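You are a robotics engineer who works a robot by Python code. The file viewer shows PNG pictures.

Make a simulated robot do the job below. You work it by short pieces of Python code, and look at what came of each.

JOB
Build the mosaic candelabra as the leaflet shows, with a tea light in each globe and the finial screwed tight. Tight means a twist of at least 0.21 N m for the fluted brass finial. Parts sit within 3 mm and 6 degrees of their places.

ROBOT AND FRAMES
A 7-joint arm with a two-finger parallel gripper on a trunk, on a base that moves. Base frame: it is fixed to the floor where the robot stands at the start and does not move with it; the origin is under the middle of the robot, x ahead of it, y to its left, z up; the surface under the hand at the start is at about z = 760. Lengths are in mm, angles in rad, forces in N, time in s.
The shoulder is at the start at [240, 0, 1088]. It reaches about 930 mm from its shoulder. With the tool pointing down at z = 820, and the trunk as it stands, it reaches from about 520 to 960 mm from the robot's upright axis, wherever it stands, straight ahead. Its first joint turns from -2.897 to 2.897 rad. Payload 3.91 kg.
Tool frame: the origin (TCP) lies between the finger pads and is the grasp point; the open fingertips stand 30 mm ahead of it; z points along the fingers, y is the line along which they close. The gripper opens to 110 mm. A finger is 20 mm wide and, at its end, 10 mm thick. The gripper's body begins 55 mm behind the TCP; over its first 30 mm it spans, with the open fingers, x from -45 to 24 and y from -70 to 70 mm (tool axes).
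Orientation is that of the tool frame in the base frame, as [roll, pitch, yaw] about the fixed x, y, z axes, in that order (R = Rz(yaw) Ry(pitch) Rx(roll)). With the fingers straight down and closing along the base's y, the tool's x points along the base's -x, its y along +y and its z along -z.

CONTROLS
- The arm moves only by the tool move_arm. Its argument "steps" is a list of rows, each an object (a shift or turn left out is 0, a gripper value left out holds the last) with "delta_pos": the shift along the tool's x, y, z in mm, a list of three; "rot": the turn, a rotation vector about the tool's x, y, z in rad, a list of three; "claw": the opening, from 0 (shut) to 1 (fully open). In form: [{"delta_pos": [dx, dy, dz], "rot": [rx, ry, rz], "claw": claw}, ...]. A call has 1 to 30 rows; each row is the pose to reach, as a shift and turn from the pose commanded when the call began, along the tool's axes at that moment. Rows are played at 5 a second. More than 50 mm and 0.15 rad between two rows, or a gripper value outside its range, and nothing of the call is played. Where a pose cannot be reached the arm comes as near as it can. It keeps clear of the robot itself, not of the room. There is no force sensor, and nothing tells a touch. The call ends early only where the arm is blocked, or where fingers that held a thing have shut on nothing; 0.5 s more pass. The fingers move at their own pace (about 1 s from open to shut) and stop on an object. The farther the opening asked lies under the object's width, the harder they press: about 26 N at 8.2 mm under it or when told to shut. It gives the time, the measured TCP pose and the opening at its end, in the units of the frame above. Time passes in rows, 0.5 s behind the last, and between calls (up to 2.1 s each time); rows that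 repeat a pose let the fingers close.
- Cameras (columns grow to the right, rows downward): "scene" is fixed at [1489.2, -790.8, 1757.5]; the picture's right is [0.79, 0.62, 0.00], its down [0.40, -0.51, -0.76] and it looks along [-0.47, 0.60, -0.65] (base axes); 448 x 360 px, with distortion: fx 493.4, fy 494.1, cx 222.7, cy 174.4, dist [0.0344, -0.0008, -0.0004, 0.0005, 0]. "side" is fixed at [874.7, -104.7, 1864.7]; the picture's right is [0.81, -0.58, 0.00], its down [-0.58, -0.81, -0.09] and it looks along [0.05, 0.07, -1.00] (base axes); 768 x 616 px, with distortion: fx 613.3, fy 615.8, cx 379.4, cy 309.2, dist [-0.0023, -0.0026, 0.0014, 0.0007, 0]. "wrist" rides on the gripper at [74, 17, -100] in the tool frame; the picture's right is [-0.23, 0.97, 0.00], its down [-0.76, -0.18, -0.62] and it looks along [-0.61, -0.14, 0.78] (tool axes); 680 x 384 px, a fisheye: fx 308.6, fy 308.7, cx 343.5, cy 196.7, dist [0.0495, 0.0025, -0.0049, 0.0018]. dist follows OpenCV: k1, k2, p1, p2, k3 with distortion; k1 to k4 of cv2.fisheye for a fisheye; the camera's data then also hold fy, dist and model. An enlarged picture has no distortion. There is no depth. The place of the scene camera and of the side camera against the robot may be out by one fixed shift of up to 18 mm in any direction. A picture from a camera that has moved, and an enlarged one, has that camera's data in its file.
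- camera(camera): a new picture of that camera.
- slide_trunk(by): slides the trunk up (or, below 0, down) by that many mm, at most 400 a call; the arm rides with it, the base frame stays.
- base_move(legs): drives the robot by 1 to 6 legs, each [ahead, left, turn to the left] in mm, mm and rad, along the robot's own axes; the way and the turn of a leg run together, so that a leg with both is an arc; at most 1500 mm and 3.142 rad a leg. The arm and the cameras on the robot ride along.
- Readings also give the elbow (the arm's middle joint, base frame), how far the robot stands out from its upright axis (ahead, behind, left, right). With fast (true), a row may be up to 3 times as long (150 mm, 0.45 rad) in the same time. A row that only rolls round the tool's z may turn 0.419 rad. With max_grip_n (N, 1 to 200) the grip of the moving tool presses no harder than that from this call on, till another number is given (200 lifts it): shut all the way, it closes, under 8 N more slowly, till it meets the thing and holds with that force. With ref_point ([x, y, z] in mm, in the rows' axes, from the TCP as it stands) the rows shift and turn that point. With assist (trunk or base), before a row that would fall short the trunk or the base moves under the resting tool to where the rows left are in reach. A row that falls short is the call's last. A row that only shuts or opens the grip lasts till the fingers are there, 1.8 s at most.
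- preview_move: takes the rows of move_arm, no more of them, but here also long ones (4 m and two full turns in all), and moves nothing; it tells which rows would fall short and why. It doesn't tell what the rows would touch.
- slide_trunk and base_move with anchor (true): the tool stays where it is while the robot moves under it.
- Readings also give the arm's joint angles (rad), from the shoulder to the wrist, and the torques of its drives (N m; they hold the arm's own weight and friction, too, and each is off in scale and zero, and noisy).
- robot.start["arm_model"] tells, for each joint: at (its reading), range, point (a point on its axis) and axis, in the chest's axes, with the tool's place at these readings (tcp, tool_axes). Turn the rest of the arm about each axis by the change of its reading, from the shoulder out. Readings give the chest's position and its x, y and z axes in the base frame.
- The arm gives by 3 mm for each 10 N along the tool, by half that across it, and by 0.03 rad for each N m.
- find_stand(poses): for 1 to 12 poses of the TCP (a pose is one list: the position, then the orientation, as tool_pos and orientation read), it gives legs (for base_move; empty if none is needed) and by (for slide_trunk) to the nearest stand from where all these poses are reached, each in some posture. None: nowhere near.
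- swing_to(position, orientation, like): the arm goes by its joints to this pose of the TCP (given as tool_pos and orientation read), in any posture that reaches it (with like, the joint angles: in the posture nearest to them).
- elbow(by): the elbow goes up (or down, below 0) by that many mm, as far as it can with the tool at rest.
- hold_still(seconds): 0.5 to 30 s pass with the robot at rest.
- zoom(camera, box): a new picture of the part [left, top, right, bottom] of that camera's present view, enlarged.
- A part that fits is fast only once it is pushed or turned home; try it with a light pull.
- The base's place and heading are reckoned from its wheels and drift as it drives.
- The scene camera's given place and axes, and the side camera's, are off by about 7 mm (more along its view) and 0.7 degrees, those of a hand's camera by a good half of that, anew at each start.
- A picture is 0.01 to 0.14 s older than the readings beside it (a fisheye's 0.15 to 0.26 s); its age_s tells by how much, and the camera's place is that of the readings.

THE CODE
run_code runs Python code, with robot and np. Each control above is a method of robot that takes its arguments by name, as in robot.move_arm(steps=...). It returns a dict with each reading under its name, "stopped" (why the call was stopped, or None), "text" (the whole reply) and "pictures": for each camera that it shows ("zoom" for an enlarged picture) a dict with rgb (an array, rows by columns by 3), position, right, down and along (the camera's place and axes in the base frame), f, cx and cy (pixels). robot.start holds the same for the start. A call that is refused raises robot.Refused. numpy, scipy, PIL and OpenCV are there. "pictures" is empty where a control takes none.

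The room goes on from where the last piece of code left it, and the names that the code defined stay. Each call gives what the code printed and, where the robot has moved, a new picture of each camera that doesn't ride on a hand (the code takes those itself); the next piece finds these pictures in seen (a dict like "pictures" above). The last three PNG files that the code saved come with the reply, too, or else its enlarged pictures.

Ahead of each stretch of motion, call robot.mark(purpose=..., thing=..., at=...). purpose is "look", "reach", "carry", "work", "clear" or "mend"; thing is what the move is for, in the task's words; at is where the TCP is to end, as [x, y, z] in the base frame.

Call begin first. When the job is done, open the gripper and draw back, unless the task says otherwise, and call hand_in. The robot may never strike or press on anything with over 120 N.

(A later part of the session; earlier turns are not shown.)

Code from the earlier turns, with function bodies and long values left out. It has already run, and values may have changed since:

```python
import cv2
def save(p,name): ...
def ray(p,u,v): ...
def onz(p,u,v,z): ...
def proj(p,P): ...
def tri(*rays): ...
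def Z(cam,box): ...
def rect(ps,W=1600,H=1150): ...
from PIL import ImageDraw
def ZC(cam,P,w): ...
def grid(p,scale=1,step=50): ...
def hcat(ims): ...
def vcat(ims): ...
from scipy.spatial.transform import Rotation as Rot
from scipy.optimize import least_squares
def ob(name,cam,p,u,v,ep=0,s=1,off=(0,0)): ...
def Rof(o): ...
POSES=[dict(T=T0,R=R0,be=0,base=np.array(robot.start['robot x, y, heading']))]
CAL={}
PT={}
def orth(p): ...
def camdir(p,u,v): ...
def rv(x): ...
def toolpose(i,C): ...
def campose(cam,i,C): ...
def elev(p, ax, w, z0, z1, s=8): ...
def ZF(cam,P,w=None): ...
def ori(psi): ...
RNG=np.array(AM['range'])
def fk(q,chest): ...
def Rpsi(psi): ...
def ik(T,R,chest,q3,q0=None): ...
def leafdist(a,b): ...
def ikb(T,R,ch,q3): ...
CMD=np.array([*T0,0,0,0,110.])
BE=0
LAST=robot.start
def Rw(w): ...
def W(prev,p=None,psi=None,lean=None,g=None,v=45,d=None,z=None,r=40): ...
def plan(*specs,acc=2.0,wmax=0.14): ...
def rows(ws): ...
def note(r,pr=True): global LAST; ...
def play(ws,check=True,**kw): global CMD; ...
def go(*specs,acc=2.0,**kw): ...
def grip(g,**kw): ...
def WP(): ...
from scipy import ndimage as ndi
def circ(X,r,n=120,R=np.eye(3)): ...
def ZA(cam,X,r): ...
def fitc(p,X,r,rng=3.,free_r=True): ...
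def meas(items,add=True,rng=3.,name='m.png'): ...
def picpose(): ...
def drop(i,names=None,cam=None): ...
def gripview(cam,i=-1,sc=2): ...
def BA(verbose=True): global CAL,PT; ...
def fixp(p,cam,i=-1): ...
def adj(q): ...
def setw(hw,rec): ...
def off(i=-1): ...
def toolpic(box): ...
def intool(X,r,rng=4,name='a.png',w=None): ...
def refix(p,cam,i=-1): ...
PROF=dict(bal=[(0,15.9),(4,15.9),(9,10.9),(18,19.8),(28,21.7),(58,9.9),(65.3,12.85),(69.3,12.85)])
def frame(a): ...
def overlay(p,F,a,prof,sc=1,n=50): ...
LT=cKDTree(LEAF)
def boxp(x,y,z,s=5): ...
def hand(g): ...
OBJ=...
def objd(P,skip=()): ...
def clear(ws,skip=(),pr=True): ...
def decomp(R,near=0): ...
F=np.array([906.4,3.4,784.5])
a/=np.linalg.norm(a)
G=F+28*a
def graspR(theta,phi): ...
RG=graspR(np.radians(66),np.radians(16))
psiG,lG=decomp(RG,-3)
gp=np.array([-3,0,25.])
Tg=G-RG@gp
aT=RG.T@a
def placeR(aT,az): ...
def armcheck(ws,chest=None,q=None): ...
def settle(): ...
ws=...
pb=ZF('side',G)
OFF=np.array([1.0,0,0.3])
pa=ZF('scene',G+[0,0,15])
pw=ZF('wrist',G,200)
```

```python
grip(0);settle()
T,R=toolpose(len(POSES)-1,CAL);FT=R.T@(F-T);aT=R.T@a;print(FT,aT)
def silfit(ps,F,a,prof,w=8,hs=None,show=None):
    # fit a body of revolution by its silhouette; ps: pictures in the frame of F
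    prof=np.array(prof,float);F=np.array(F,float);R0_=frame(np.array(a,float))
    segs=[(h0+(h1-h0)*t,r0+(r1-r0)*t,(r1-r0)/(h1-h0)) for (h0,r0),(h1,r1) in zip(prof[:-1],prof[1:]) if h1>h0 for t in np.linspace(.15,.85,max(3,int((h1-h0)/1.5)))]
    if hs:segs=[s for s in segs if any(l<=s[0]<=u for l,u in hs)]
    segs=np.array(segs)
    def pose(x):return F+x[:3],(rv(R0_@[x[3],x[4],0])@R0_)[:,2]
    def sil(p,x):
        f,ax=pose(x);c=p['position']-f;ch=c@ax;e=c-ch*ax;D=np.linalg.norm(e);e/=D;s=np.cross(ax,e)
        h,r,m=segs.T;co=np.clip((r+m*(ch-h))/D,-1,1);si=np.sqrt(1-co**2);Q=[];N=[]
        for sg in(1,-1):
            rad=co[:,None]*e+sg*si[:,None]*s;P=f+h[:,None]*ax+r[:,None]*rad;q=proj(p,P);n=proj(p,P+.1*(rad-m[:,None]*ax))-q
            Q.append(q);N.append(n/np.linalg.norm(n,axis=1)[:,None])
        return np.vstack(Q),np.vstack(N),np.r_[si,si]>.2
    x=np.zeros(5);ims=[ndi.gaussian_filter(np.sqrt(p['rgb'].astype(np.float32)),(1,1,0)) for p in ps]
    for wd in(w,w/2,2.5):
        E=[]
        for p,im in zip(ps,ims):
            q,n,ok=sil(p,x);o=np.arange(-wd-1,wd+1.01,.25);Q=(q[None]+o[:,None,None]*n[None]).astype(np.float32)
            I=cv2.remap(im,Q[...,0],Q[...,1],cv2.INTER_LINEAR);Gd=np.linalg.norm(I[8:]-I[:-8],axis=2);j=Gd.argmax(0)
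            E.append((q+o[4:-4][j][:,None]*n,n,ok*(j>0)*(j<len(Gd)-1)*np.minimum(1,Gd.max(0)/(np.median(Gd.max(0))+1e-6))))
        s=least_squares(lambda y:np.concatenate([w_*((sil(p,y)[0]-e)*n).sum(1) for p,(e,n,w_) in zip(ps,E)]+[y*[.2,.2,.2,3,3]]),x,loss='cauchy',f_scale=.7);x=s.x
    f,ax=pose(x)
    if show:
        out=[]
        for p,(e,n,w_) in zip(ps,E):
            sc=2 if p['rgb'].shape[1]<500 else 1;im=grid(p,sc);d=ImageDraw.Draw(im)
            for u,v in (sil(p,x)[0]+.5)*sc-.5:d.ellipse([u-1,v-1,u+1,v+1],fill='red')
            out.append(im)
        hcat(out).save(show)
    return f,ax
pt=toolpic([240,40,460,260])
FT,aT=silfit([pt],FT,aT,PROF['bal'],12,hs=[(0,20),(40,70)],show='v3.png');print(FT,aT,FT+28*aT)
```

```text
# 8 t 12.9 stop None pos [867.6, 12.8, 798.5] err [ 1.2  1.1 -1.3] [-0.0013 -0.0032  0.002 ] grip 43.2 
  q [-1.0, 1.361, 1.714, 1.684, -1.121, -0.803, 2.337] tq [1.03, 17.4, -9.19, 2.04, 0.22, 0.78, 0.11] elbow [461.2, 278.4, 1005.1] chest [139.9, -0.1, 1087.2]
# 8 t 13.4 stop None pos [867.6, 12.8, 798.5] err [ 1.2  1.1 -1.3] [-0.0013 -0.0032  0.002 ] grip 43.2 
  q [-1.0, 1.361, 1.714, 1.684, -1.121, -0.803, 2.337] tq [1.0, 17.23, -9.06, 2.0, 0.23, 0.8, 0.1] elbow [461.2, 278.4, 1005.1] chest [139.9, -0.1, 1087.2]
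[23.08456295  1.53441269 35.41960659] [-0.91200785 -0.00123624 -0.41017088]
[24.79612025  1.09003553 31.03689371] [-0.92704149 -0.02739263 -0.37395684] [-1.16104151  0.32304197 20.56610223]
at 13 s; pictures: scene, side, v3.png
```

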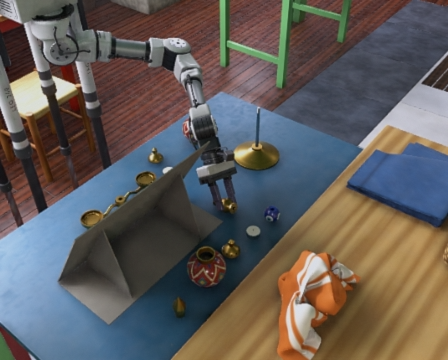

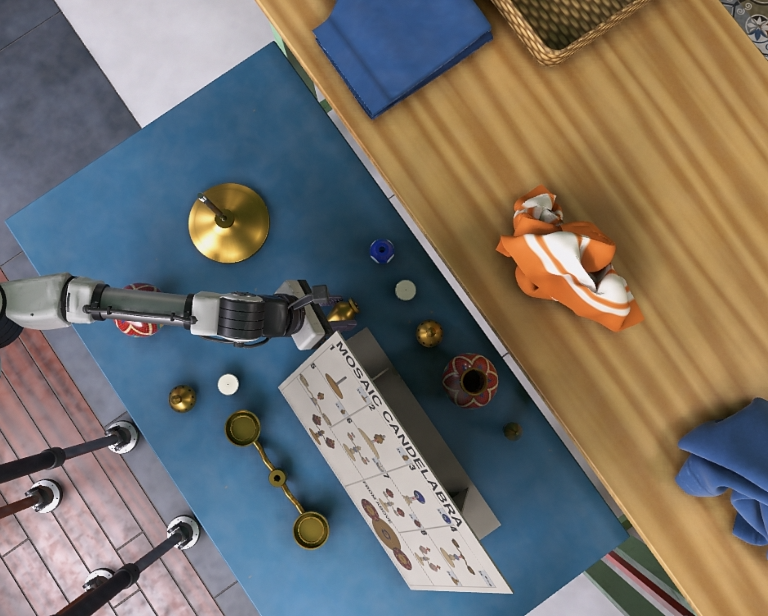

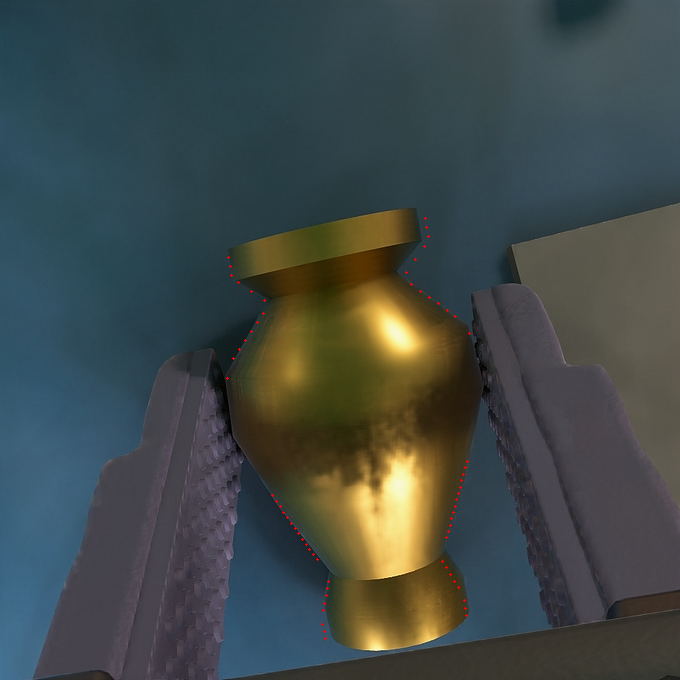

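```python
FT=np.array([23.0,0.5,35.4]);aT=np.array([-0.912,-0.015,-0.410]);aT/=np.linalg.norm(aT)
RP=placeR(aT,-0.8);psiP,lP=decomp(RP,-1)
Thi=PT['rod']+[0,0,20]-RP@FT;Tseat=PT['collar']-RP@FT
robot.mark(purpose='carry',thing='brass baluster',at=Tseat.round(1).tolist())
ws=plan(dict(d=[-12,38,60],v=25),dict(p=Thi+[0,-50,14],psi=psiP,lean=lP),dict(p=Thi-[1,0,0],v=30),acc=3)
clear(ws);armcheck(ws)
play(ws);settle()
T,R=toolpose(len(POSES)-1,CAL);F=T+R@FT;a=R@aT;print(F,a)
ps=[ZF('scene',F+[0,0,15]),ZF('side',F+[0,0,20]),ZF('wrist',F+[0,0,18],230)]
F2,a2=silfit(ps,F,a,PROF['bal'],8,hs=[(0,20),(40,70)],show='v4.png');print(F2,a2)
```

```text
leaf [15, 19, 26, 37, 53, 67, 81, 96, 112, 130, 141, 149, 158, 167, 175, 184, 193, 203, 213, 226, 246, 272, 286, 290] table 12.5 obj (21, 'rod')
forearm axis to leaf [123, 132, 147, 172, 197, 216, 232, 248, 264, 280, 296, 312, 328, 343, 358, 373, 388, 403, 417, 434, 456, 480, 492, 496] obj (125, 'g1') q [-1.46  1.29  1.24  1.44 -2.16 -1.13  0.98] elbow [312. 343. 998.]
# 9 t 18.6 stop None pos [785.9, 281.2, 998.2] err [ 0.5 -0.3 -2.3] [-0.0007 -0.0007 -0.0007] grip 43.2 
  q [-1.457, 1.278, 1.232, 1.442, -2.142, -1.14, 0.979] tq [1.43, 20.51, -10.81, 3.34, -1.43, 1.1, 0.16] elbow [311.9, 344.9, 994.9] chest [140.3, 0.9, 1088.7]
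# 9 t 19.1 stop None pos [786.0, 281.0, 998.3] err [ 0.6 -0.5 -2.2] [0.002  0.0009 0.0011] grip 43.2 
  q [-1.457, 1.278, 1.232, 1.443, -2.142, -1.138, 0.979] tq [0.97, 21.0, -10.5, 3.68, -1.46, 1.2, 0.11] elbow [314.1, 341.2, 992.4] chest [140.3, 0.9, 1088.7]
[801.9964803  264.77778112 962.75619277] [ 0.00093174 -0.00200591  0.99999755]
[800.85772574 265.50156765 962.29427632] [ 0.02362363 -0.0137759   0.999626  ]
at 19 s; pictures: scene, side
```

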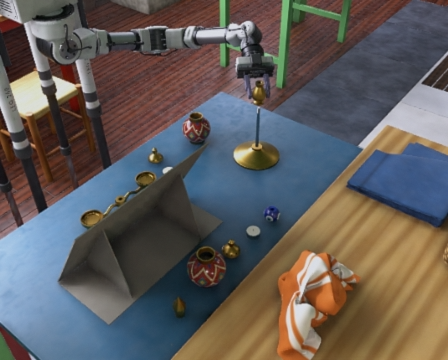

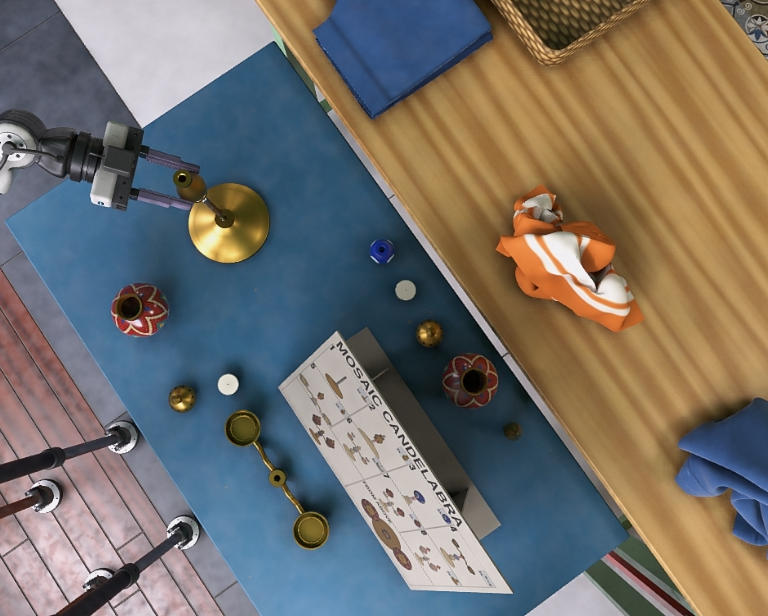

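```python
PROF['rod']=[(0,5),(130,5),(130.1,4.8),(145,4.8),(146.1,4)]
def ov2(p,items,sc=1,n=40):
    im=grid(p,sc);d=ImageDraw.Draw(im)
    for (F,a,prof),col in zip(items,('red','lime','cyan','yellow')):
        R=frame(np.array(a,float))
        for h,r in prof:
            for u,v in (proj(p,circ(np.array(F)+R[:,2]*h,r,n if r>6 else 12,R))+.5)*sc-.5:d.ellipse([u-1,v-1,u+1,v+1],fill=col)
    return im
def cropat(im,p,X,sc,w,h):
    u,v=proj(p,X)[0]*sc;return im.crop((int(u-w/2),int(v-h/2),int(u+w/2),int(v+h/2)))
it=[(F2,a2,PROF['bal']),(PT['collar'],[0,0,1],PROF['rod'][1:])]
hcat([cropat(ov2(p,it,s),p,F2+[0,0,15],s,640,800) for p,s in zip(ps,(3,2,1.2))]).save('v4.png')
```

```text
at 19 s; pictures: v4.png
```

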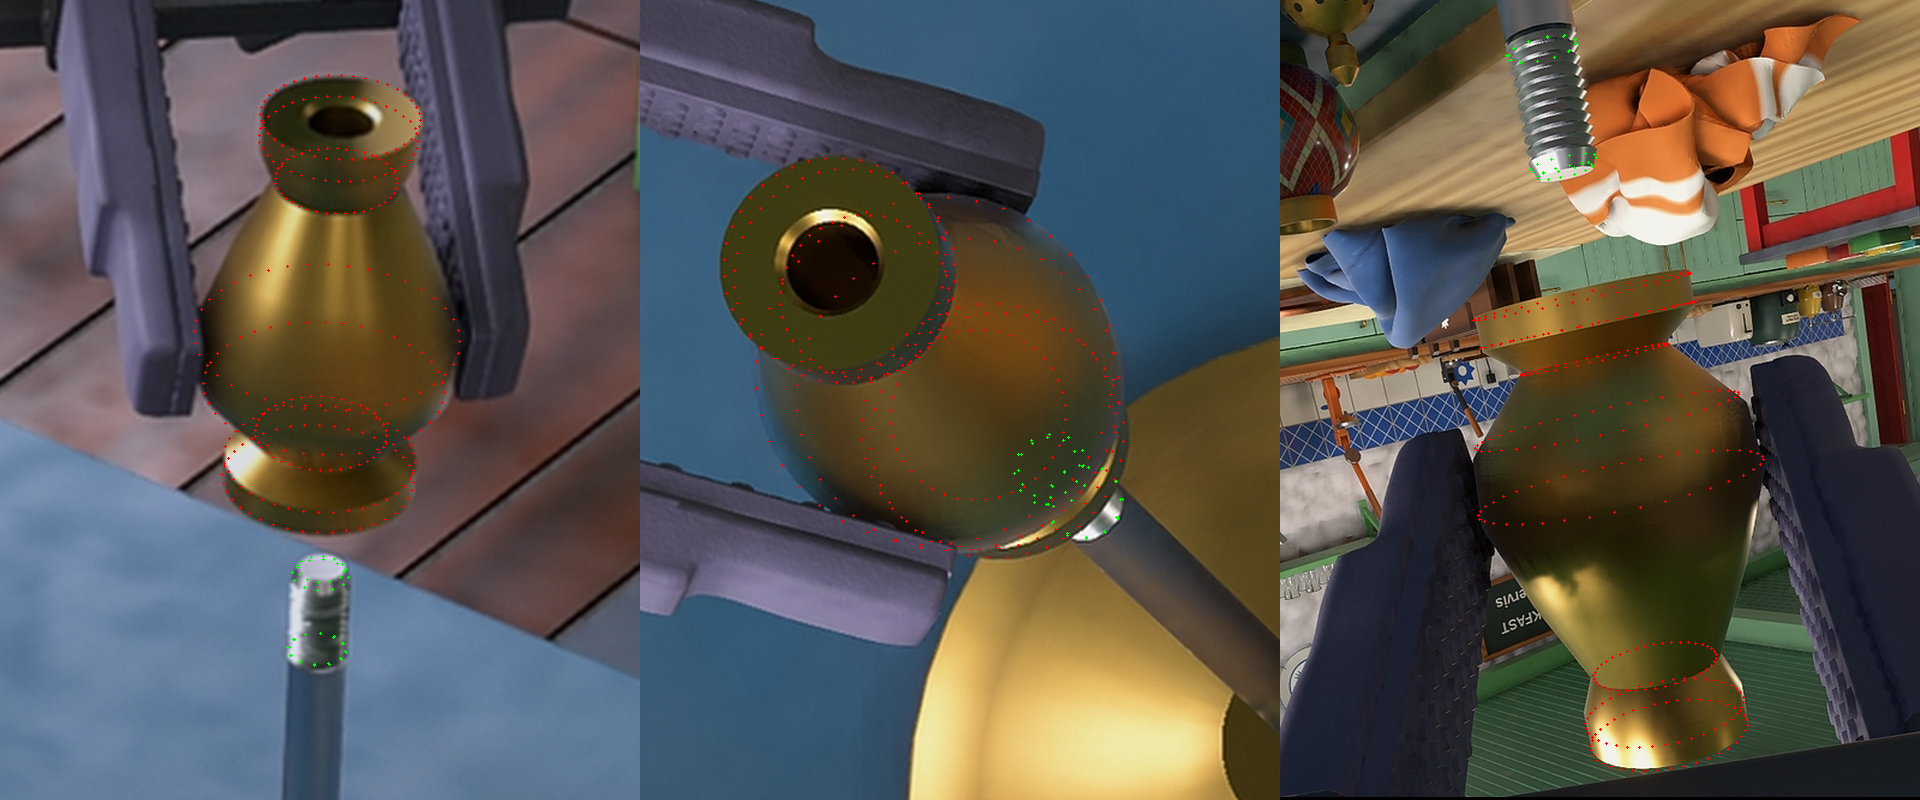

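```python
R=Rw(CMD);FT=R.T@(F2-CMD[:3]);aT=R.T@a2
RP=Rot.align_vectors([[0,0,1]],[a2])[0].as_matrix()@R;psiP,lP=decomp(RP,-1)
def footat(z): return np.array([*PT['rod'][:2],z])-RP@FT
go(dict(p=footat(953),psi=psiP,lean=lP,v=8,r=2),dict(p=footat(915),v=9));settle()
def chk(F,name):
    ps=[ZF('scene',F+[0,0,15]),ZF('side',F+[0,0,20]),ZF('wrist',F+[0,0,18],230)]
    F2,a2=silfit(ps,F,[0,0,1],PROF['bal'],8,hs=[(0,20),(40,70)]);print(F2,a2)
    it=[(F2,a2,PROF['bal']),(PT['collar'],[0,0,1],[(0,17),(30,5),(60,5),(90,5),(146,4)])]
    hcat([cropat(ov2(p,it,s),p,F2+[0,0,10],s,640,800) for p,s in zip(ps,(2.2,1.3,1.2))]).save(name);return F2,a2
F2,a2=chk(np.array([*PT['rod'][:2],915]),'v5.png')
```

```text
8 rows
# 10 t 20.9 stop None pos [786.3, 282.2, 952.1] err [ 0.2  0.4 -0.5] [ 0.0015  0.005  -0.0026] grip 43.2 
  q [-1.464, 1.19, 1.26, 1.422, -2.121, -1.124, 1.066] tq [-0.29, 20.35, -10.32, 3.33, -1.23, 1.23, 0.13] elbow [311.2, 330.7, 965.9] chest [140.3, 0.7, 1089.1]
# 10 t 21.4 stop None pos [786.3, 282.3, 952.1] err [ 0.2  0.5 -0.5] [-0.0002  0.0039 -0.0005] grip 43.2 
  q [-1.464, 1.19, 1.26, 1.422, -2.122, -1.124, 1.066] tq [-0.4, 20.53, -10.57, 3.17, -1.15, 1.25, 0.11] elbow [311.2, 330.7, 965.9] chest [140.3, 0.7, 1089.1]
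[802.849718   264.86015417 916.5373191 ] [-0.01002046  0.01568625  0.99982675]
at 21 s; pictures: scene, side, v5.png
```

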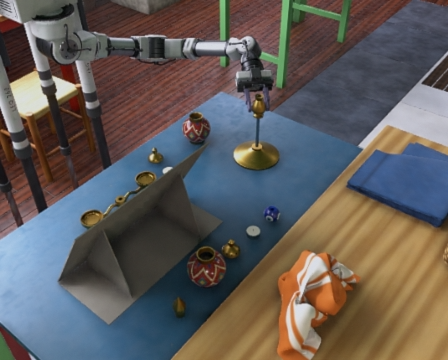

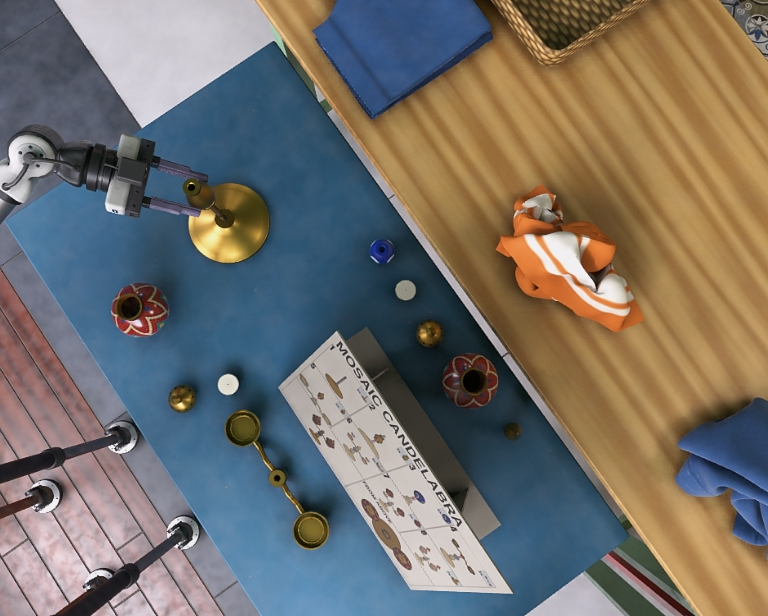

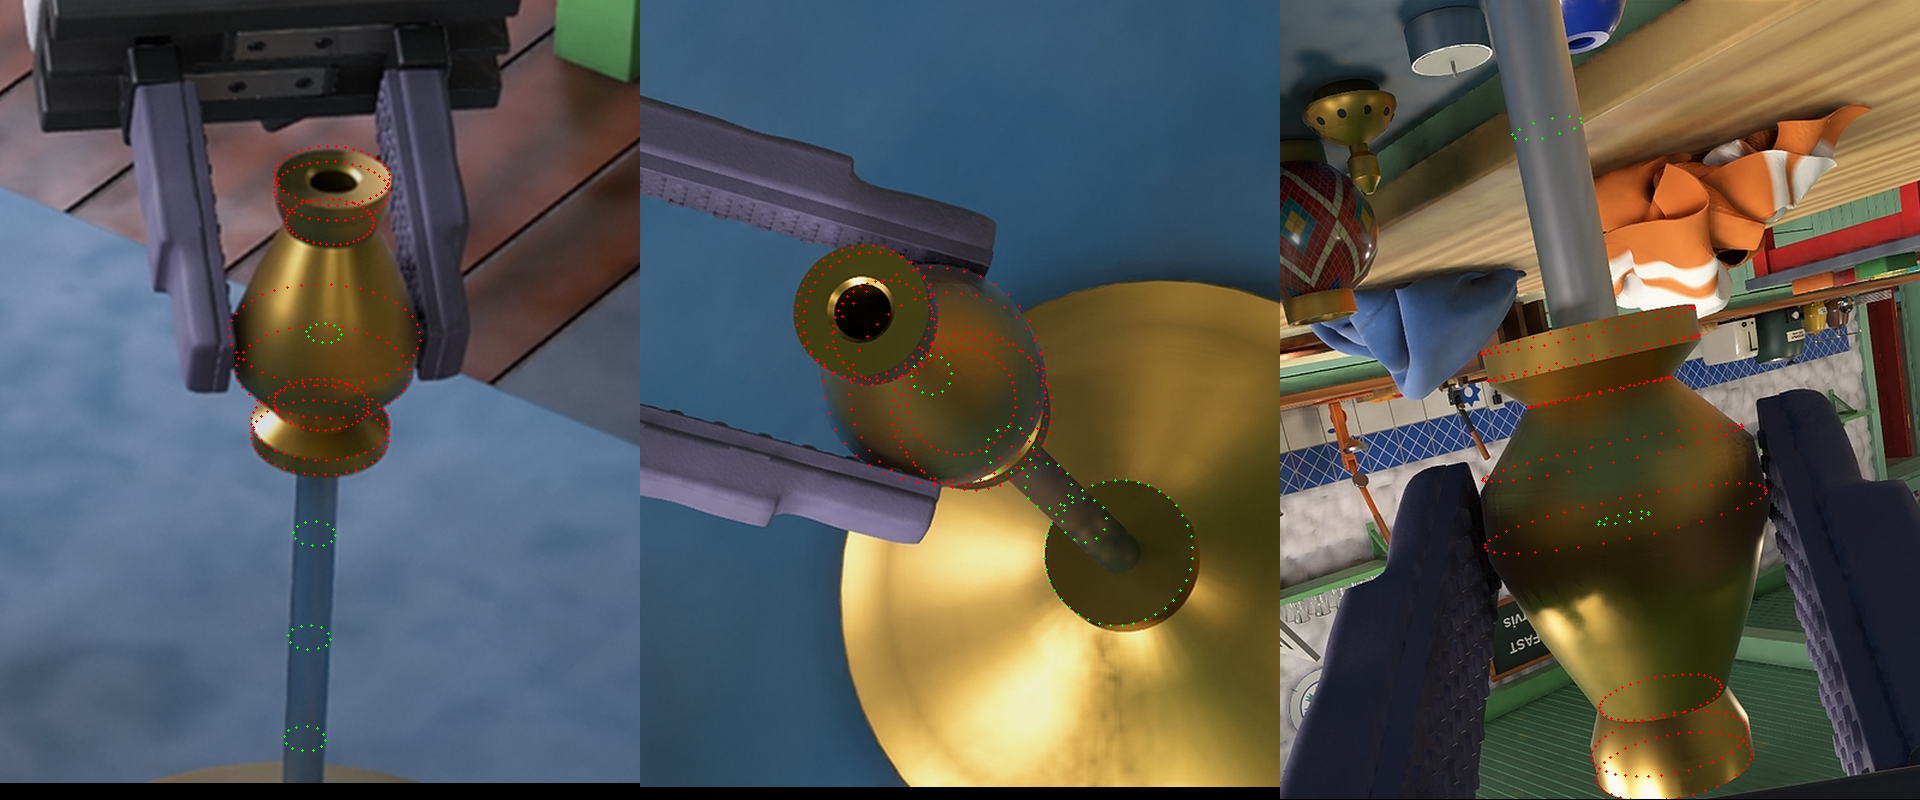

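```python
ws=plan(dict(p=footat(812),v=20,r=3),dict(p=footat(797),v=8));clear(ws,skip=('rod',));armcheck(ws)
play(ws);settle()
F2,a2=chk(np.array([*PT['rod'][:2],799]),'v6.png')
```

```text
leaf [288, 288, 288, 288, 288, 289, 290, 290, 290] table 12.5 obj (34, 'base')
forearm axis to leaf [487, 484, 480, 477, 474, 470, 468, 467, 466] obj (140, 'g1') q [-1.46  1.03  1.33  1.32 -2.07 -1.1   1.27] elbow [309. 307. 910.]
# 11 t 23.4 stop None pos [786.6, 280.9, 834.9] err [ 0.5 -0.9  0.3] [ 0.0006  0.0003 -0.0031] grip 43.1 
  q [-1.457, 1.038, 1.344, 1.312, -2.086, -1.094, 1.272] tq [1.05, 17.95, -7.66, 3.48, -0.69, 0.68, 0.08] elbow [309.7, 309.4, 912.3] chest [140.8, -0.1, 1089.5]
# 11 t 23.9 stop None pos [786.6, 280.9, 834.8] err [ 0.5 -0.9  0.2] [-0.0004 -0.003   0.0026] grip 43.1 
  q [-1.457, 1.037, 1.342, 1.312, -2.086, -1.094, 1.274] tq [0.59, 17.08, -6.54, 3.57, -0.44, 0.37, 0.04] elbow [312.0, 305.5, 911.8] chest [140.7, -0.2, 1089.5]
[799.91661759 268.56272102 799.82738807] [ 0.04160442 -0.05769038  0.99746724]
at 24 s; pictures: scene, side, v6.png
```

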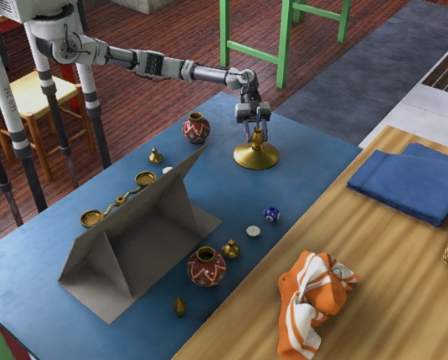

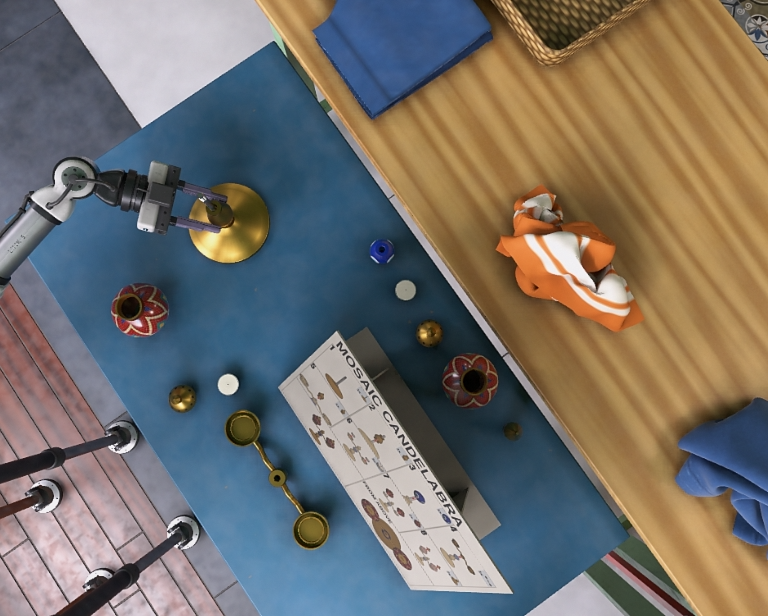

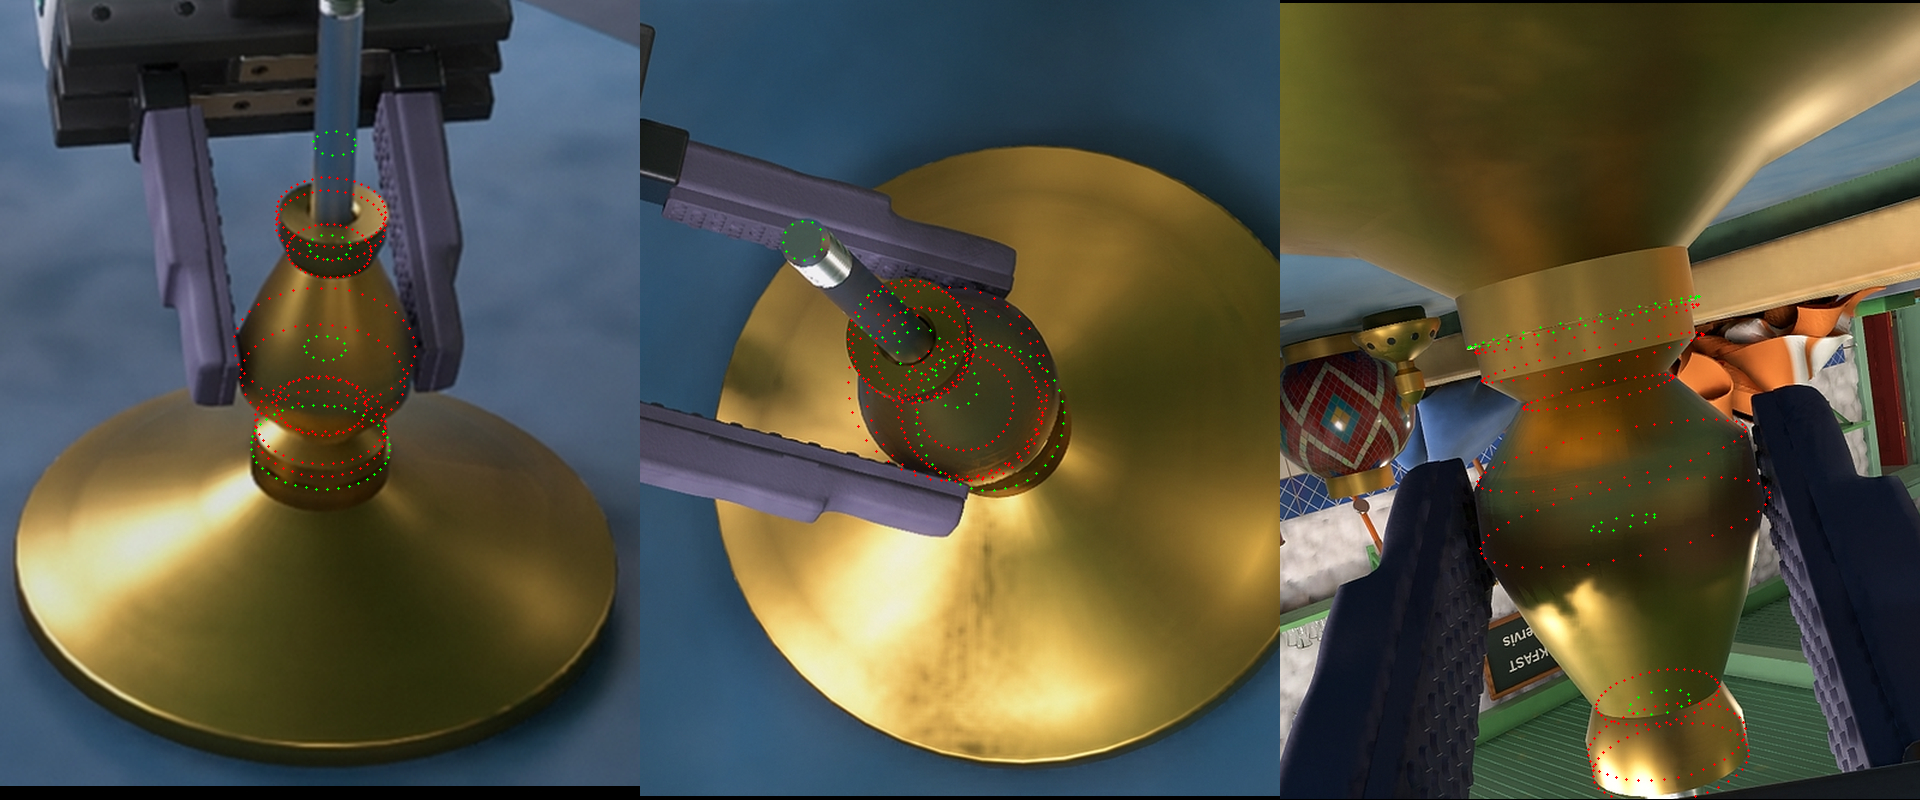

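```python
def simpath(start,specs):
    global CMD
    c=CMD;CMD=np.array(start,float)
    try:return plan(*specs)
    finally:CMD=c
def armsim(ws,ch,q):
    out=[];err=0
    for w in ws:
        Rt=Rw(w)
        for it in range(12):
            t,r,pts,axs=fk(q,ch);e=np.r_[w[:3]-t,200*Rot.from_matrix(Rt@r.T).as_rotvec()]
            if np.linalg.norm(e)<.2:break
            J=np.vstack([np.cross(axs,t-pts).T,200*axs.T]);free=np.ones(7,bool)
            for _ in range(3):
                Jf=J*free;dq=Jf.T@np.linalg.solve(Jf@Jf.T+25*np.eye(6),e*(.5 if it<2 else 1));bad=((q+dq>RNG[:,1])&(q>=RNG[:,1]-1e-6))|((q+dq<RNG[:,0])&(q<=RNG[:,0]+1e-6))
                if not bad.any():break
                free&=~bad
            q=np.clip(q+dq,RNG[:,0],RNG[:,1])
        err=max(err,np.linalg.norm(e));L=np.linspace(pts[3],pts[5],40);o=objd(L);out.append((LT.query(L)[0].min(),min(o.values())))
    return q,np.min(out,axis=0).round(),round(err,1),pts[3].round()
def raise_elbow(w,ch,q,q3):
    for x in np.linspace(q[2],q3,6)[1:]:q,c=ik(w[:3],Rw(w),ch,x,q)
    return q
RX,RY=PT['rod'][:2]
def job(b,q3,verbose=True):
    b=np.array(b,float);ch=np.array([140,0,1088.]);q=np.array(LAST['joint angles'])
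    ws=simpath(CMD,[dict(d=-RP[:,2]*45+[0,0,10],g=70),dict(p=[755,310,990],lean=lP*.4),dict(p=[810,260,1010],lean=[0,0],psi=-.5)]);q,*o=armsim(ws,ch,q)
    ch=ch+b;w=ws[-1].copy();w[:3]+=b
    q=raise_elbow(w,ch,q,q3);print('elbow',fk(q,ch)[2][3].round(),o[-1]+b,q.round(2))
    cA=(RX+74,RY-74);cB=(RX-74,RY+74)
    seq=[('bead',[(1001,70,950),(1001,57,799)]),('rod',[(990,80,990),(RX,RY,1020),(RX,RY,909)]),
     ('hub',[(RX,RY,1000),(640,0,900),(621,-164,860),(621,-164,794)]),('rod',[(621,-164,860),(640,100,980),(RX,RY,1010),(RX,RY,942)]),
     ('fin',[(RX,RY,1010),(1000,70,1000),(1003,-335,950),(1003,-335,811)]),('rod',[(1003,-335,950),(1000,70,1000),(RX,RY,1030),(RX,RY,985)]),
     ('t1',[(RX,RY,1050),(640,20,950),(640,20,798)]),('cup',[(640,20,950),cB+(1030,),cB+(970,)]),
     ('t2',[cB+(1060,),(995,40,1000),(995,-25,900),(995,-25,798)]),('cup',[(995,-15,950),cA+(1020,),cA+(970,)]),
     ('g1',[cA+(1040,),(593,212,980),(593,212,877)]),('cup',[(593,212,1050),cB+(1100,),cB+(1048,)]),
     ('g2',[cB+(1100,),(995,60,1030),(991,-220,960),(991,-220,877)]),('cup',[(991,-220,990),(990,40,1080),cA+(1100,),cA+(1048,)]),
     ('c1',[cA+(1100,),(557,47,980),(557,47,823)]),('cup',[(557,47,1000),cB+(1130,),cB+(1088,)]),
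     ('c2',[cB+(1140,),(950,100,1110),(986,-113,950),(986,-113,823)]),('cup',[(986,-113,1000),cA+(1130,),cA+(1088,)])]
    for n,ps in seq:
        ws=simpath(w,[dict(p=p) for p in ps]);q,*o=armsim(ws,ch,q);w=ws[-1]
        if verbose or o[0][0]<90 or o[1]>1:print('  ',n,*o,q.round(2))
for b,q3 in[((105,-140,75),2.2),((105,-140,75),2.4),((105,-180,75),2.4)]:
    print(b,q3);job(b,q3,b[1]==-140 and q3==2.4)
```

```text
(105, -140, 75) 2.2
elbow [ 560.   85. 1347.] [ 555.  138. 1262.] [-0.9   2.16  2.2   1.17 -2.38 -1.34  0.53]
   bead [ 87. 207.] 0.2 [ 668.   22. 1140.] [-0.53  1.58  2.35  0.67 -2.24 -1.12  0.52]
   fin [ 45. 171.] 0.2 [ 704. -164. 1127.] [-0.02  1.52  2.06  0.69 -1.93 -1.22 -0.12]
   rod [ 54. 181.] 0.1 [ 458.  187. 1268.] [-1.33  1.9   1.95  1.32 -2.   -1.31  0.63]
   t2 [ 45. 203.] 0.2 [ 664.   29. 1138.] [-0.57  1.55  2.1   0.9  -1.9  -1.15  0.24]
   cup [ 52. 213.] 0.1 [ 525.  159. 1256.] [-1.12  1.87  1.98  1.24 -2.   -1.3   0.5 ]
   c2 [ 54. 179.] 0.1 [ 673.   13. 1158.] [-0.52  1.6   2.04  1.07 -1.84 -1.18  0.02]
   cup [ 62. 190.] 0.1 [ 517.  149. 1295.] [-1.14  1.97  1.81  1.17 -2.03 -1.52  0.53]
(105, -140, 75) 2.4
elbow [ 576.   71. 1344.] [ 555.  138. 1262.] [-0.82  2.16  2.32  1.08 -2.48 -1.37  0.6 ]
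   bead [ 87. 207.] 0.2 [ 669.   20. 1142.] [-0.53  1.58  2.38  0.67 -2.27 -1.11  0.53]
   rod [ 93. 169.] 0.1 [ 500.  164. 1284.] [-1.17  1.98  2.36  1.32 -2.28 -1.02  0.74]
   hub [191. 180.] 0.2 [ 596.  112. 1232.] [-0.86  1.83  2.3   2.41 -1.17 -0.91 -1.1 ]
   rod [197. 202.] 0.2 [ 463.  192. 1247.] [-1.32  1.84  1.99  1.32 -1.96 -1.25  0.62]
   fin [ 45. 171.] 0.2 [ 704. -164. 1127.] [-0.02  1.52  2.06  0.69 -1.93 -1.22 -0.12]
   rod [ 54. 181.] 0.1 [ 458.  187. 1268.] [-1.33  1.9   1.95  1.32 -2.   -1.31  0.63]
   t1 [187. 203.] 0.2 [ 445.  196. 1251.] [-1.36  1.88  2.28  2.26 -1.36 -0.83 -0.37]
   cup [192. 213.] 0.2 [ 404.  203. 1260.] [-1.49  1.88  1.96  1.31 -1.99 -1.29  0.8 ]
   t2 [ 45. 203.] 0.2 [ 664.   29. 1138.] [-0.57  1.55  2.1   0.9  -1.9  -1.15  0.24]
   cup [ 52. 213.] 0.1 [ 525.  159. 1256.] [-1.12  1.87  1.98  1.24 -2.   -1.3   0.5 ]
   g1 [280. 223.] 0.2 [ 294.  197. 1285.] [-1.81  1.96  2.08  2.04 -1.74 -0.95  0.43]
   cup [362. 234.] 0.2 [ 400.  193. 1294.] [-1.51  1.97  1.88  1.28 -2.05 -1.41  0.83]
   g2 [102. 223.] 0.2 [ 693.  -47. 1193.] [-0.35  1.7   2.06  1.07 -1.94 -1.22 -0.12]
   cup [111. 234.] 0.1 [ 519.  151. 1289.] [-1.13  1.96  1.9   1.21 -2.06 -1.42  0.52]
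   c1 [276. 208.] 0.2 [ 326.  210. 1254.] [-1.71  1.89  2.22  2.44 -1.27 -0.92 -0.23]
   cup [281. 217.] 0.2 [ 398.  192. 1297.] [-1.51  1.97  1.78  1.24 -2.02 -1.52  0.83]
   c2 [ 54. 179.] 0.1 [ 673.   13. 1158.] [-0.52  1.6   2.04  1.07 -1.84 -1.18  0.02]
   cup [ 62. 190.] 0.1 [ 517.  149. 1295.] [-1.14  1.97  1.81  1.17 -2.03 -1.52  0.53]
(105, -180, 75) 2.4
elbow [ 576.   31. 1344.] [ 555.   98. 1262.] [-0.82  2.16  2.32  1.08 -2.48 -1.37  0.6 ]
   bead [ 66. 207.] 0.2 [ 668.  -23. 1121.] [-0.52  1.52  2.38  0.49 -2.3  -1.18  0.66]
   rod [ 74. 169.] 0.1 [ 504.  129. 1265.] [-1.17  1.93  2.37  1.16 -2.3  -1.07  0.85]
   fin [ 49. 171.] 0.2 [ 706. -168. 1137.] [-0.12  1.55  2.09  0.79 -1.93 -1.2  -0.11]
   rod [ 58. 181.] 0.2 [ 467.  147. 1257.] [-1.31  1.87  1.97  1.17 -2.02 -1.34  0.75]
   t2 [ 37. 203.] 0.2 [ 659.   -2. 1135.] [-0.6   1.54  2.11  0.83 -1.93 -1.16  0.33]
   cup [ 45. 213.] 0.1 [ 529.  120. 1247.] [-1.11  1.85  2.    1.11 -2.02 -1.33  0.61]
   c2 [ 52. 179.] 0.1 [ 664.  -10. 1158.] [-0.58  1.6   2.05  1.05 -1.85 -1.17  0.09]
   cup [ 61. 190.] 0.2 [ 524.  109. 1287.] [-1.12  1.95  1.84  1.03 -2.03 -1.55  0.64]
at 24 s; pictures: none, as the robot has not moved
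```

```python
hcat([grid(Z('scene',[0,280,100,360])),grid(Z('side',[540,500,700,616]),.8),grid(WP())]).save('v7.png')
for P in([[1003,-335,811]+ori(0)],[[1100,-335,811]+ori(0)],[[1200,0,811]+ori(0)]):print(robot.find_stand(poses=P)['text'])
for b,q3 in[((150,-140,75),2.2),((180,-120,75),2.2)]:
    print(b,q3);job(b,q3,False)
```

```text
legs: [[225.0, -150.0, 0.0]]
by: 0.0
legs: [[300.0, -225.0, 0.0]]
by: 0.0
legs: [[300.0, 0.0, 0.0]]
by: 0.0
(150, -140, 75) 2.2
elbow [ 605.   85. 1347.] [ 600.  138. 1262.] [-0.9   2.16  2.2   1.17 -2.38 -1.34  0.53]
   hub [191. 180.] 14.7 [ 611.  146. 1186.] [-0.99  1.7   2.28  2.53 -1.03 -1.08 -1.14]
   rod [197. 202.] 17.2 [ 455.  209. 1230.] [-1.48  1.79  1.85  1.48 -1.82 -1.31  0.56]
   fin [ 57. 171.] 0.2 [ 749. -108. 1138.] [-0.18  1.54  1.97  1.04 -1.75 -1.21 -0.33]
   rod [ 66. 181.] 0.1 [ 451.  205. 1251.] [-1.49  1.84  1.8   1.48 -1.87 -1.37  0.57]
   t2 [ 61. 203.] 0.1 [ 678.   78. 1145.] [-0.73  1.56  2.02  1.19 -1.74 -1.15  0.08]
   cup [ 66. 213.] 0.1 [ 523.  185. 1249.] [-1.28  1.84  1.86  1.44 -1.89 -1.33  0.42]
   c1 [276. 208.] 14.5 [ 274.  202. 1193.] [-1.98  1.71  2.15  2.53 -1.16 -1.14 -0.1 ]
   cup [281. 217.] 14.9 [ 393.  210. 1255.] [-1.66  1.83  1.54  1.38 -1.82 -1.65  0.77]
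   c2 [ 48. 179.] 0.1 [ 689.   62. 1136.] [-0.69  1.52  1.88  1.32 -1.6  -1.26 -0.14]
   cup [ 57. 190.] 0.1 [ 516.  184. 1262.] [-1.3   1.85  1.57  1.37 -1.84 -1.63  0.43]
(180, -120, 75) 2.2
elbow [ 635.  105. 1347.] [ 630.  158. 1262.] [-0.9   2.16  2.2   1.17 -2.38 -1.34  0.53]
   hub [179. 180.] 34.5 [ 597.  184. 1080.] [-1.13  1.4   2.21  2.57 -0.95 -1.4  -1.05]
   rod [179. 190.] 38.4 [ 451.  228. 1069.] [-1.58  1.29  1.34  1.64 -1.29 -1.81  0.51]
   fin [  7. 164.] 0.1 [ 756.  -71. 1039.] [-0.25  1.21  1.44  1.17 -1.19 -1.54 -0.41]
   rod [ 14. 173.] 0.1 [ 456.  232. 1090.] [-1.56  1.34  1.28  1.64 -1.35 -1.87  0.5 ]
   t1 [187. 170.] 5.6 [309. 161. 964.] [-2.05  1.03  2.02  2.46 -0.9  -1.74  0.02]
   cup [192. 175.] 5.5 [ 396.  232. 1083.] [-1.74  1.32  1.28  1.6  -1.32 -1.85  0.71]
   t2 [ 61. 179.] 0.1 [ 660.  111. 1022.] [-0.87  1.16  1.49  1.36 -1.15 -1.56  0.03]
   cup [ 62. 182.] 0.1 [ 526.  218. 1090.] [-1.36  1.34  1.31  1.6  -1.34 -1.83  0.33]
   g2 [ 55. 222.] 0.1 [ 735.   35. 1074.] [-0.56  1.31  1.49  1.45 -1.31 -1.62 -0.38]
   cup [ 62. 232.] 0.1 [ 534.  223. 1142.] [-1.34  1.48  1.25  1.57 -1.48 -1.89  0.31]
   c1 [269. 192.] 38.8 [220.  63. 923.] [-2.52  0.88  2.04  2.57 -0.86 -1.94  0.41]
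   cup [272. 195.] 39.2 [ 406.  241. 1162.] [-1.7   1.53  1.19  1.53 -1.51 -1.95  0.69]
   c2 [ 18. 179.] 0.1 [ 690.   94. 1054.] [-0.77  1.26  1.58  1.47 -1.27 -1.53 -0.2 ]
   cup [ 26. 190.] 0.1 [ 537.  222. 1172.] [-1.33  1.56  1.23  1.53 -1.55 -1.92  0.31]
at 24 s; pictures: scene, side, v7.png
```

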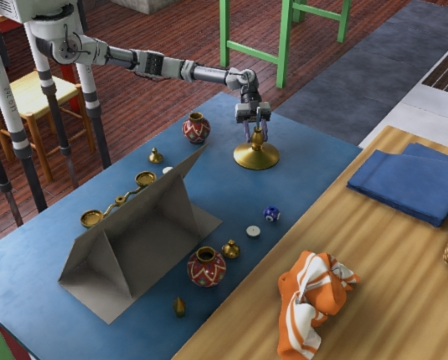

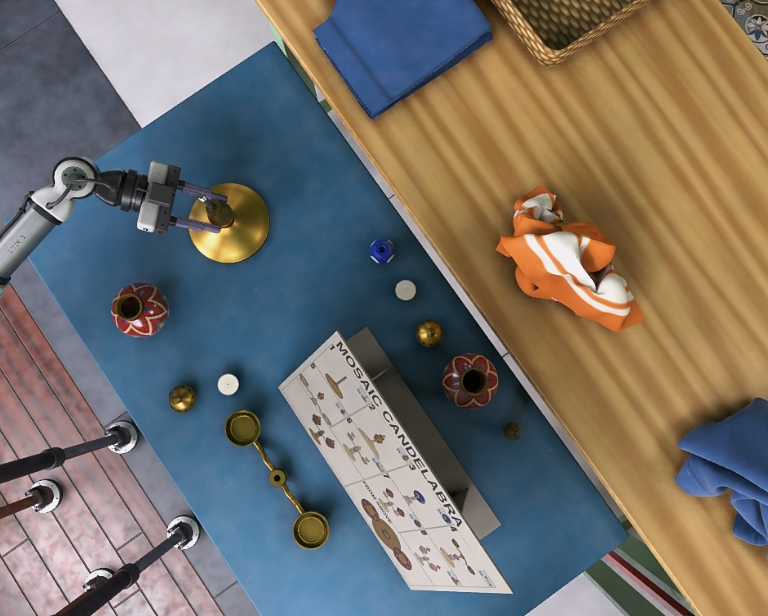

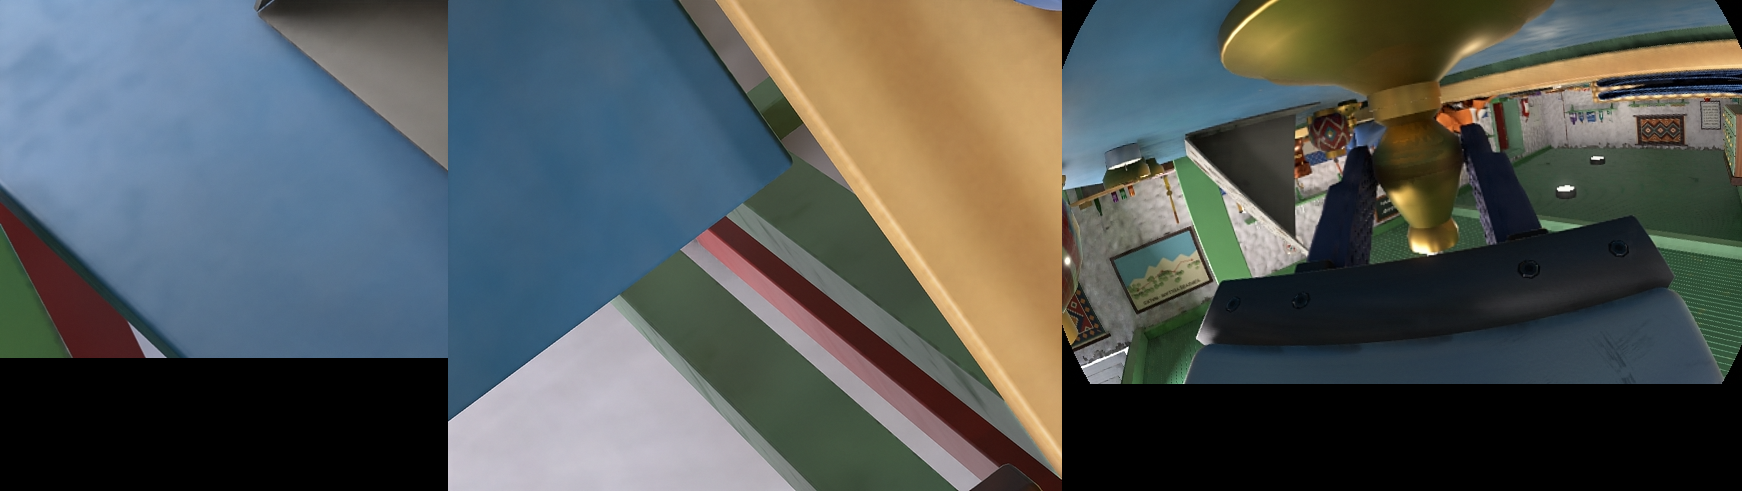

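```python
ws=plan(dict(d=[0,0,0],g=64,r=0),dict(d=-RP[:,2]*50+[0,0,8],v=25,r=25),dict(p=[742,326,935],lean=lP*.45,g=76),acc=2)
robot.mark(purpose='clear',thing='brass baluster',at=[742,326,935])
grip(64)
ws=plan(dict(d=-RP[:,2]*50+[0,0,8],v=30,r=25),dict(p=[742,326,935],lean=lP*.45,g=76),acc=2);clear(ws)
play(ws)
robot.mark(purpose='reach',thing='blue bead',at=[1001,57,799])
r=robot.slide_trunk(by=75);CMD[2]+=75;note(r)
r=robot.base_move(legs=[[108,-130,0]]);BE+=1;CMD[:2]+=[108,-130];note(r);print(r['text'])
```

```text
# 12 t 24.7 stop None pos [786.5, 282.2, 833.8] err [ 0.4  0.4 -0.8] [ 0.0009 -0.0028  0.0004] grip 64.3 
  q [-1.459, 1.033, 1.342, 1.311, -2.086, -1.094, 1.278] tq [1.42, 18.01, -7.57, 4.29, -0.87, 0.35, 0.16] elbow [311.2, 307.6, 908.3] chest [140.9, -0.1, 1089.4]
leaf [270, 283, 298, 303, 307, 311, 315, 317] table 16.3 obj (27, 'rod')
# 13 t 26.9 stop None pos [743.4, 328.0, 934.5] err [ 1.4  2.  -0.5] [-0.001  -0.0038  0.0016] grip 76.9 
  q [-1.466, 1.531, 1.464, 1.438, -1.911, -1.311, 0.852] tq [0.9, 18.86, -8.91, 0.8, -0.42, 0.51, 0.17] elbow [310.0, 354.7, 1075.8] chest [139.9, -0.2, 1088.0]
# 14 t 28.3 stop None pos [742.0, 327.4, 1008.8] err [ 0.   1.4 -1.2] [-0.0005 -0.0058  0.0026] grip 76.9 
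  q [-1.466, 1.524, 1.463, 1.438, -1.904, -1.312, 0.853] tq [1.01, 19.82, -8.98, 0.96, -0.46, 0.41, 0.06] elbow [312.3, 353.0, 1151.7] chest [140.3, -0.3, 1164.9]
# 15 t 30.3 stop None pos [850.5, 198.6, 1009.1] err [ 0.5  2.6 -0.9] [ 0.001  -0.0044  0.0016] grip 76.9 
  q [-1.466, 1.524, 1.463, 1.438, -1.904, -1.312, 0.852] tq [1.02, 19.14, -8.94, 0.82, -0.36, 0.52, 0.1] elbow [420.2, 224.4, 1150.9] chest [248.7, -130.7, 1164.9]
t: 30.3
tool_pos: [850.5, 198.6, 1009.1]
orientation: [-3.141, 0.531, 2.354]
grip_width: 76.9
joint angles: [-1.466, 1.524, 1.463, 1.438, -1.904, -1.312, 0.852]
joint torques: [1.02, 19.14, -8.94, 0.82, -0.36, 0.52, 0.1]
elbow: [420.2, 224.4, 1150.9]
trunk travel left (down, up): [-680.0, 3.0]
robot x, y, heading: [108.6, -125.1, -0.002]
stands out: [794.0, 340.0, 452.0, 340.0]
chest position: [248.7, -130.7, 1164.9]
chest axes: [[1.0, -0.0002, -0.0003], [0.0002, 1.0, 0.0003], [0.0003, -0.0003, 1.0]]
at 30 s; pictures: scene, side
```

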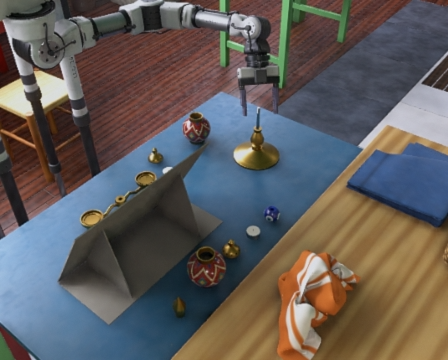

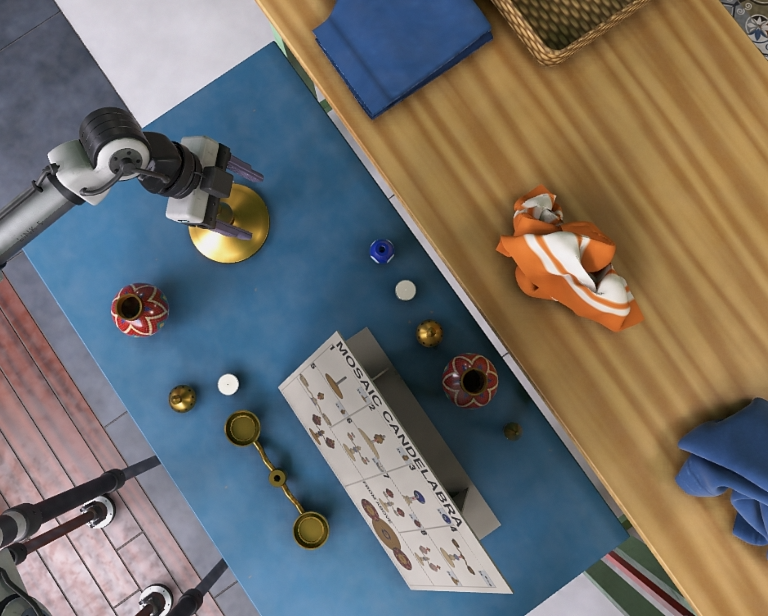

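```python
CH=np.array([248.3,-130,1164.5]);q=np.array(LAST['joint angles'])
OBJ['bal']=(PT['rod'][:2].copy(),22,869)
for q3 in(None,2.0,2.3):
    q=np.array(LAST['joint angles']);w=CMD.copy()
    if q3:q=raise_elbow(w,CH,q,q3)
    print(q3,fk(q,CH)[2][3])
    for n,sp in[('bead',[dict(p=[995,68,905],lean=[0,0],psi=-.66),dict(p=[1001,57,798])]),('rod',[dict(p=[990,70,900]),dict(p=[RX+20,RY-20,1030]),dict(p=[RX,RY,908])]),('hub',[dict(z=1000),dict(p=[640,60,950],psi=-1.3),dict(p=[621,-164,880],psi=-1.57),dict(z=794)]),('rod',[dict(z=860),dict(p=[640,100,1000]),dict(p=[RX,RY,1010],psi=-.8),dict(z=942)])]:
        ws=simpath(w,sp);q,*o=armsim(ws,CH,q);w=ws[-1];print('  ',n,*o,q.round(2))
```

```text
None [ 420.88542376  224.14649744 1151.47027716]
   bead [ 94. 206.] 0.2 [ 652.   55. 1099.] [-0.64  1.41  1.81  0.73 -1.64 -1.29  0.57]
   rod [ 99. 168.] 0.1 [ 450.  217. 1176.] [-1.38  1.62  1.77  1.36 -1.66 -1.39  0.7 ]
   hub [191. 179.] 0.2 [ 542.  171. 1111.] [-1.08  1.47  2.11  2.42 -1.08 -1.3   0.14]
   rod [197. 202.] 0.2 [ 448.  216. 1202.] [-1.39  1.69  1.77  1.37 -1.73 -1.4   0.84]
2.0 [ 439.10837279  196.57000396 1290.85443709]
   bead [ 92. 206.] 0.1 [ 673.   29. 1153.] [-0.52  1.61  2.43  0.73 -2.31 -1.08  0.66]
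   rod [ 99. 168.] 0.1 [ 506.  168. 1296.] [-1.16  2.02  2.4   1.36 -2.31 -0.97  0.89]
   hub [191. 179.] 0.2 [ 602.  122. 1220.] [-0.86  1.79  2.28  2.42 -1.15 -0.95 -0.05]
   rod [197. 202.] 0.2 [ 468.  196. 1265.] [-1.31  1.9   2.06  1.37 -2.02 -1.19  0.91]
2.3 [ 463.75463003  168.54682562 1333.0229785 ]
   bead [ 90. 206.] 0.1 [ 678.   20. 1161.] [-0.48  1.64  2.57  0.73 -2.46 -1.04  0.71]
   rod [ 97. 168.] 0.1 [ 506.  168. 1295.] [-1.16  2.01  2.4   1.36 -2.31 -0.97  0.89]
   hub [191. 179.] 0.2 [ 602.  122. 1220.] [-0.86  1.79  2.28  2.42 -1.15 -0.95 -0.05]
   rod [197. 202.] 0.2 [ 468.  196. 1265.] [-1.31  1.9   2.06  1.37 -2.02 -1.19  0.91]
at 30 s; pictures: none, as the robot has not moved
```

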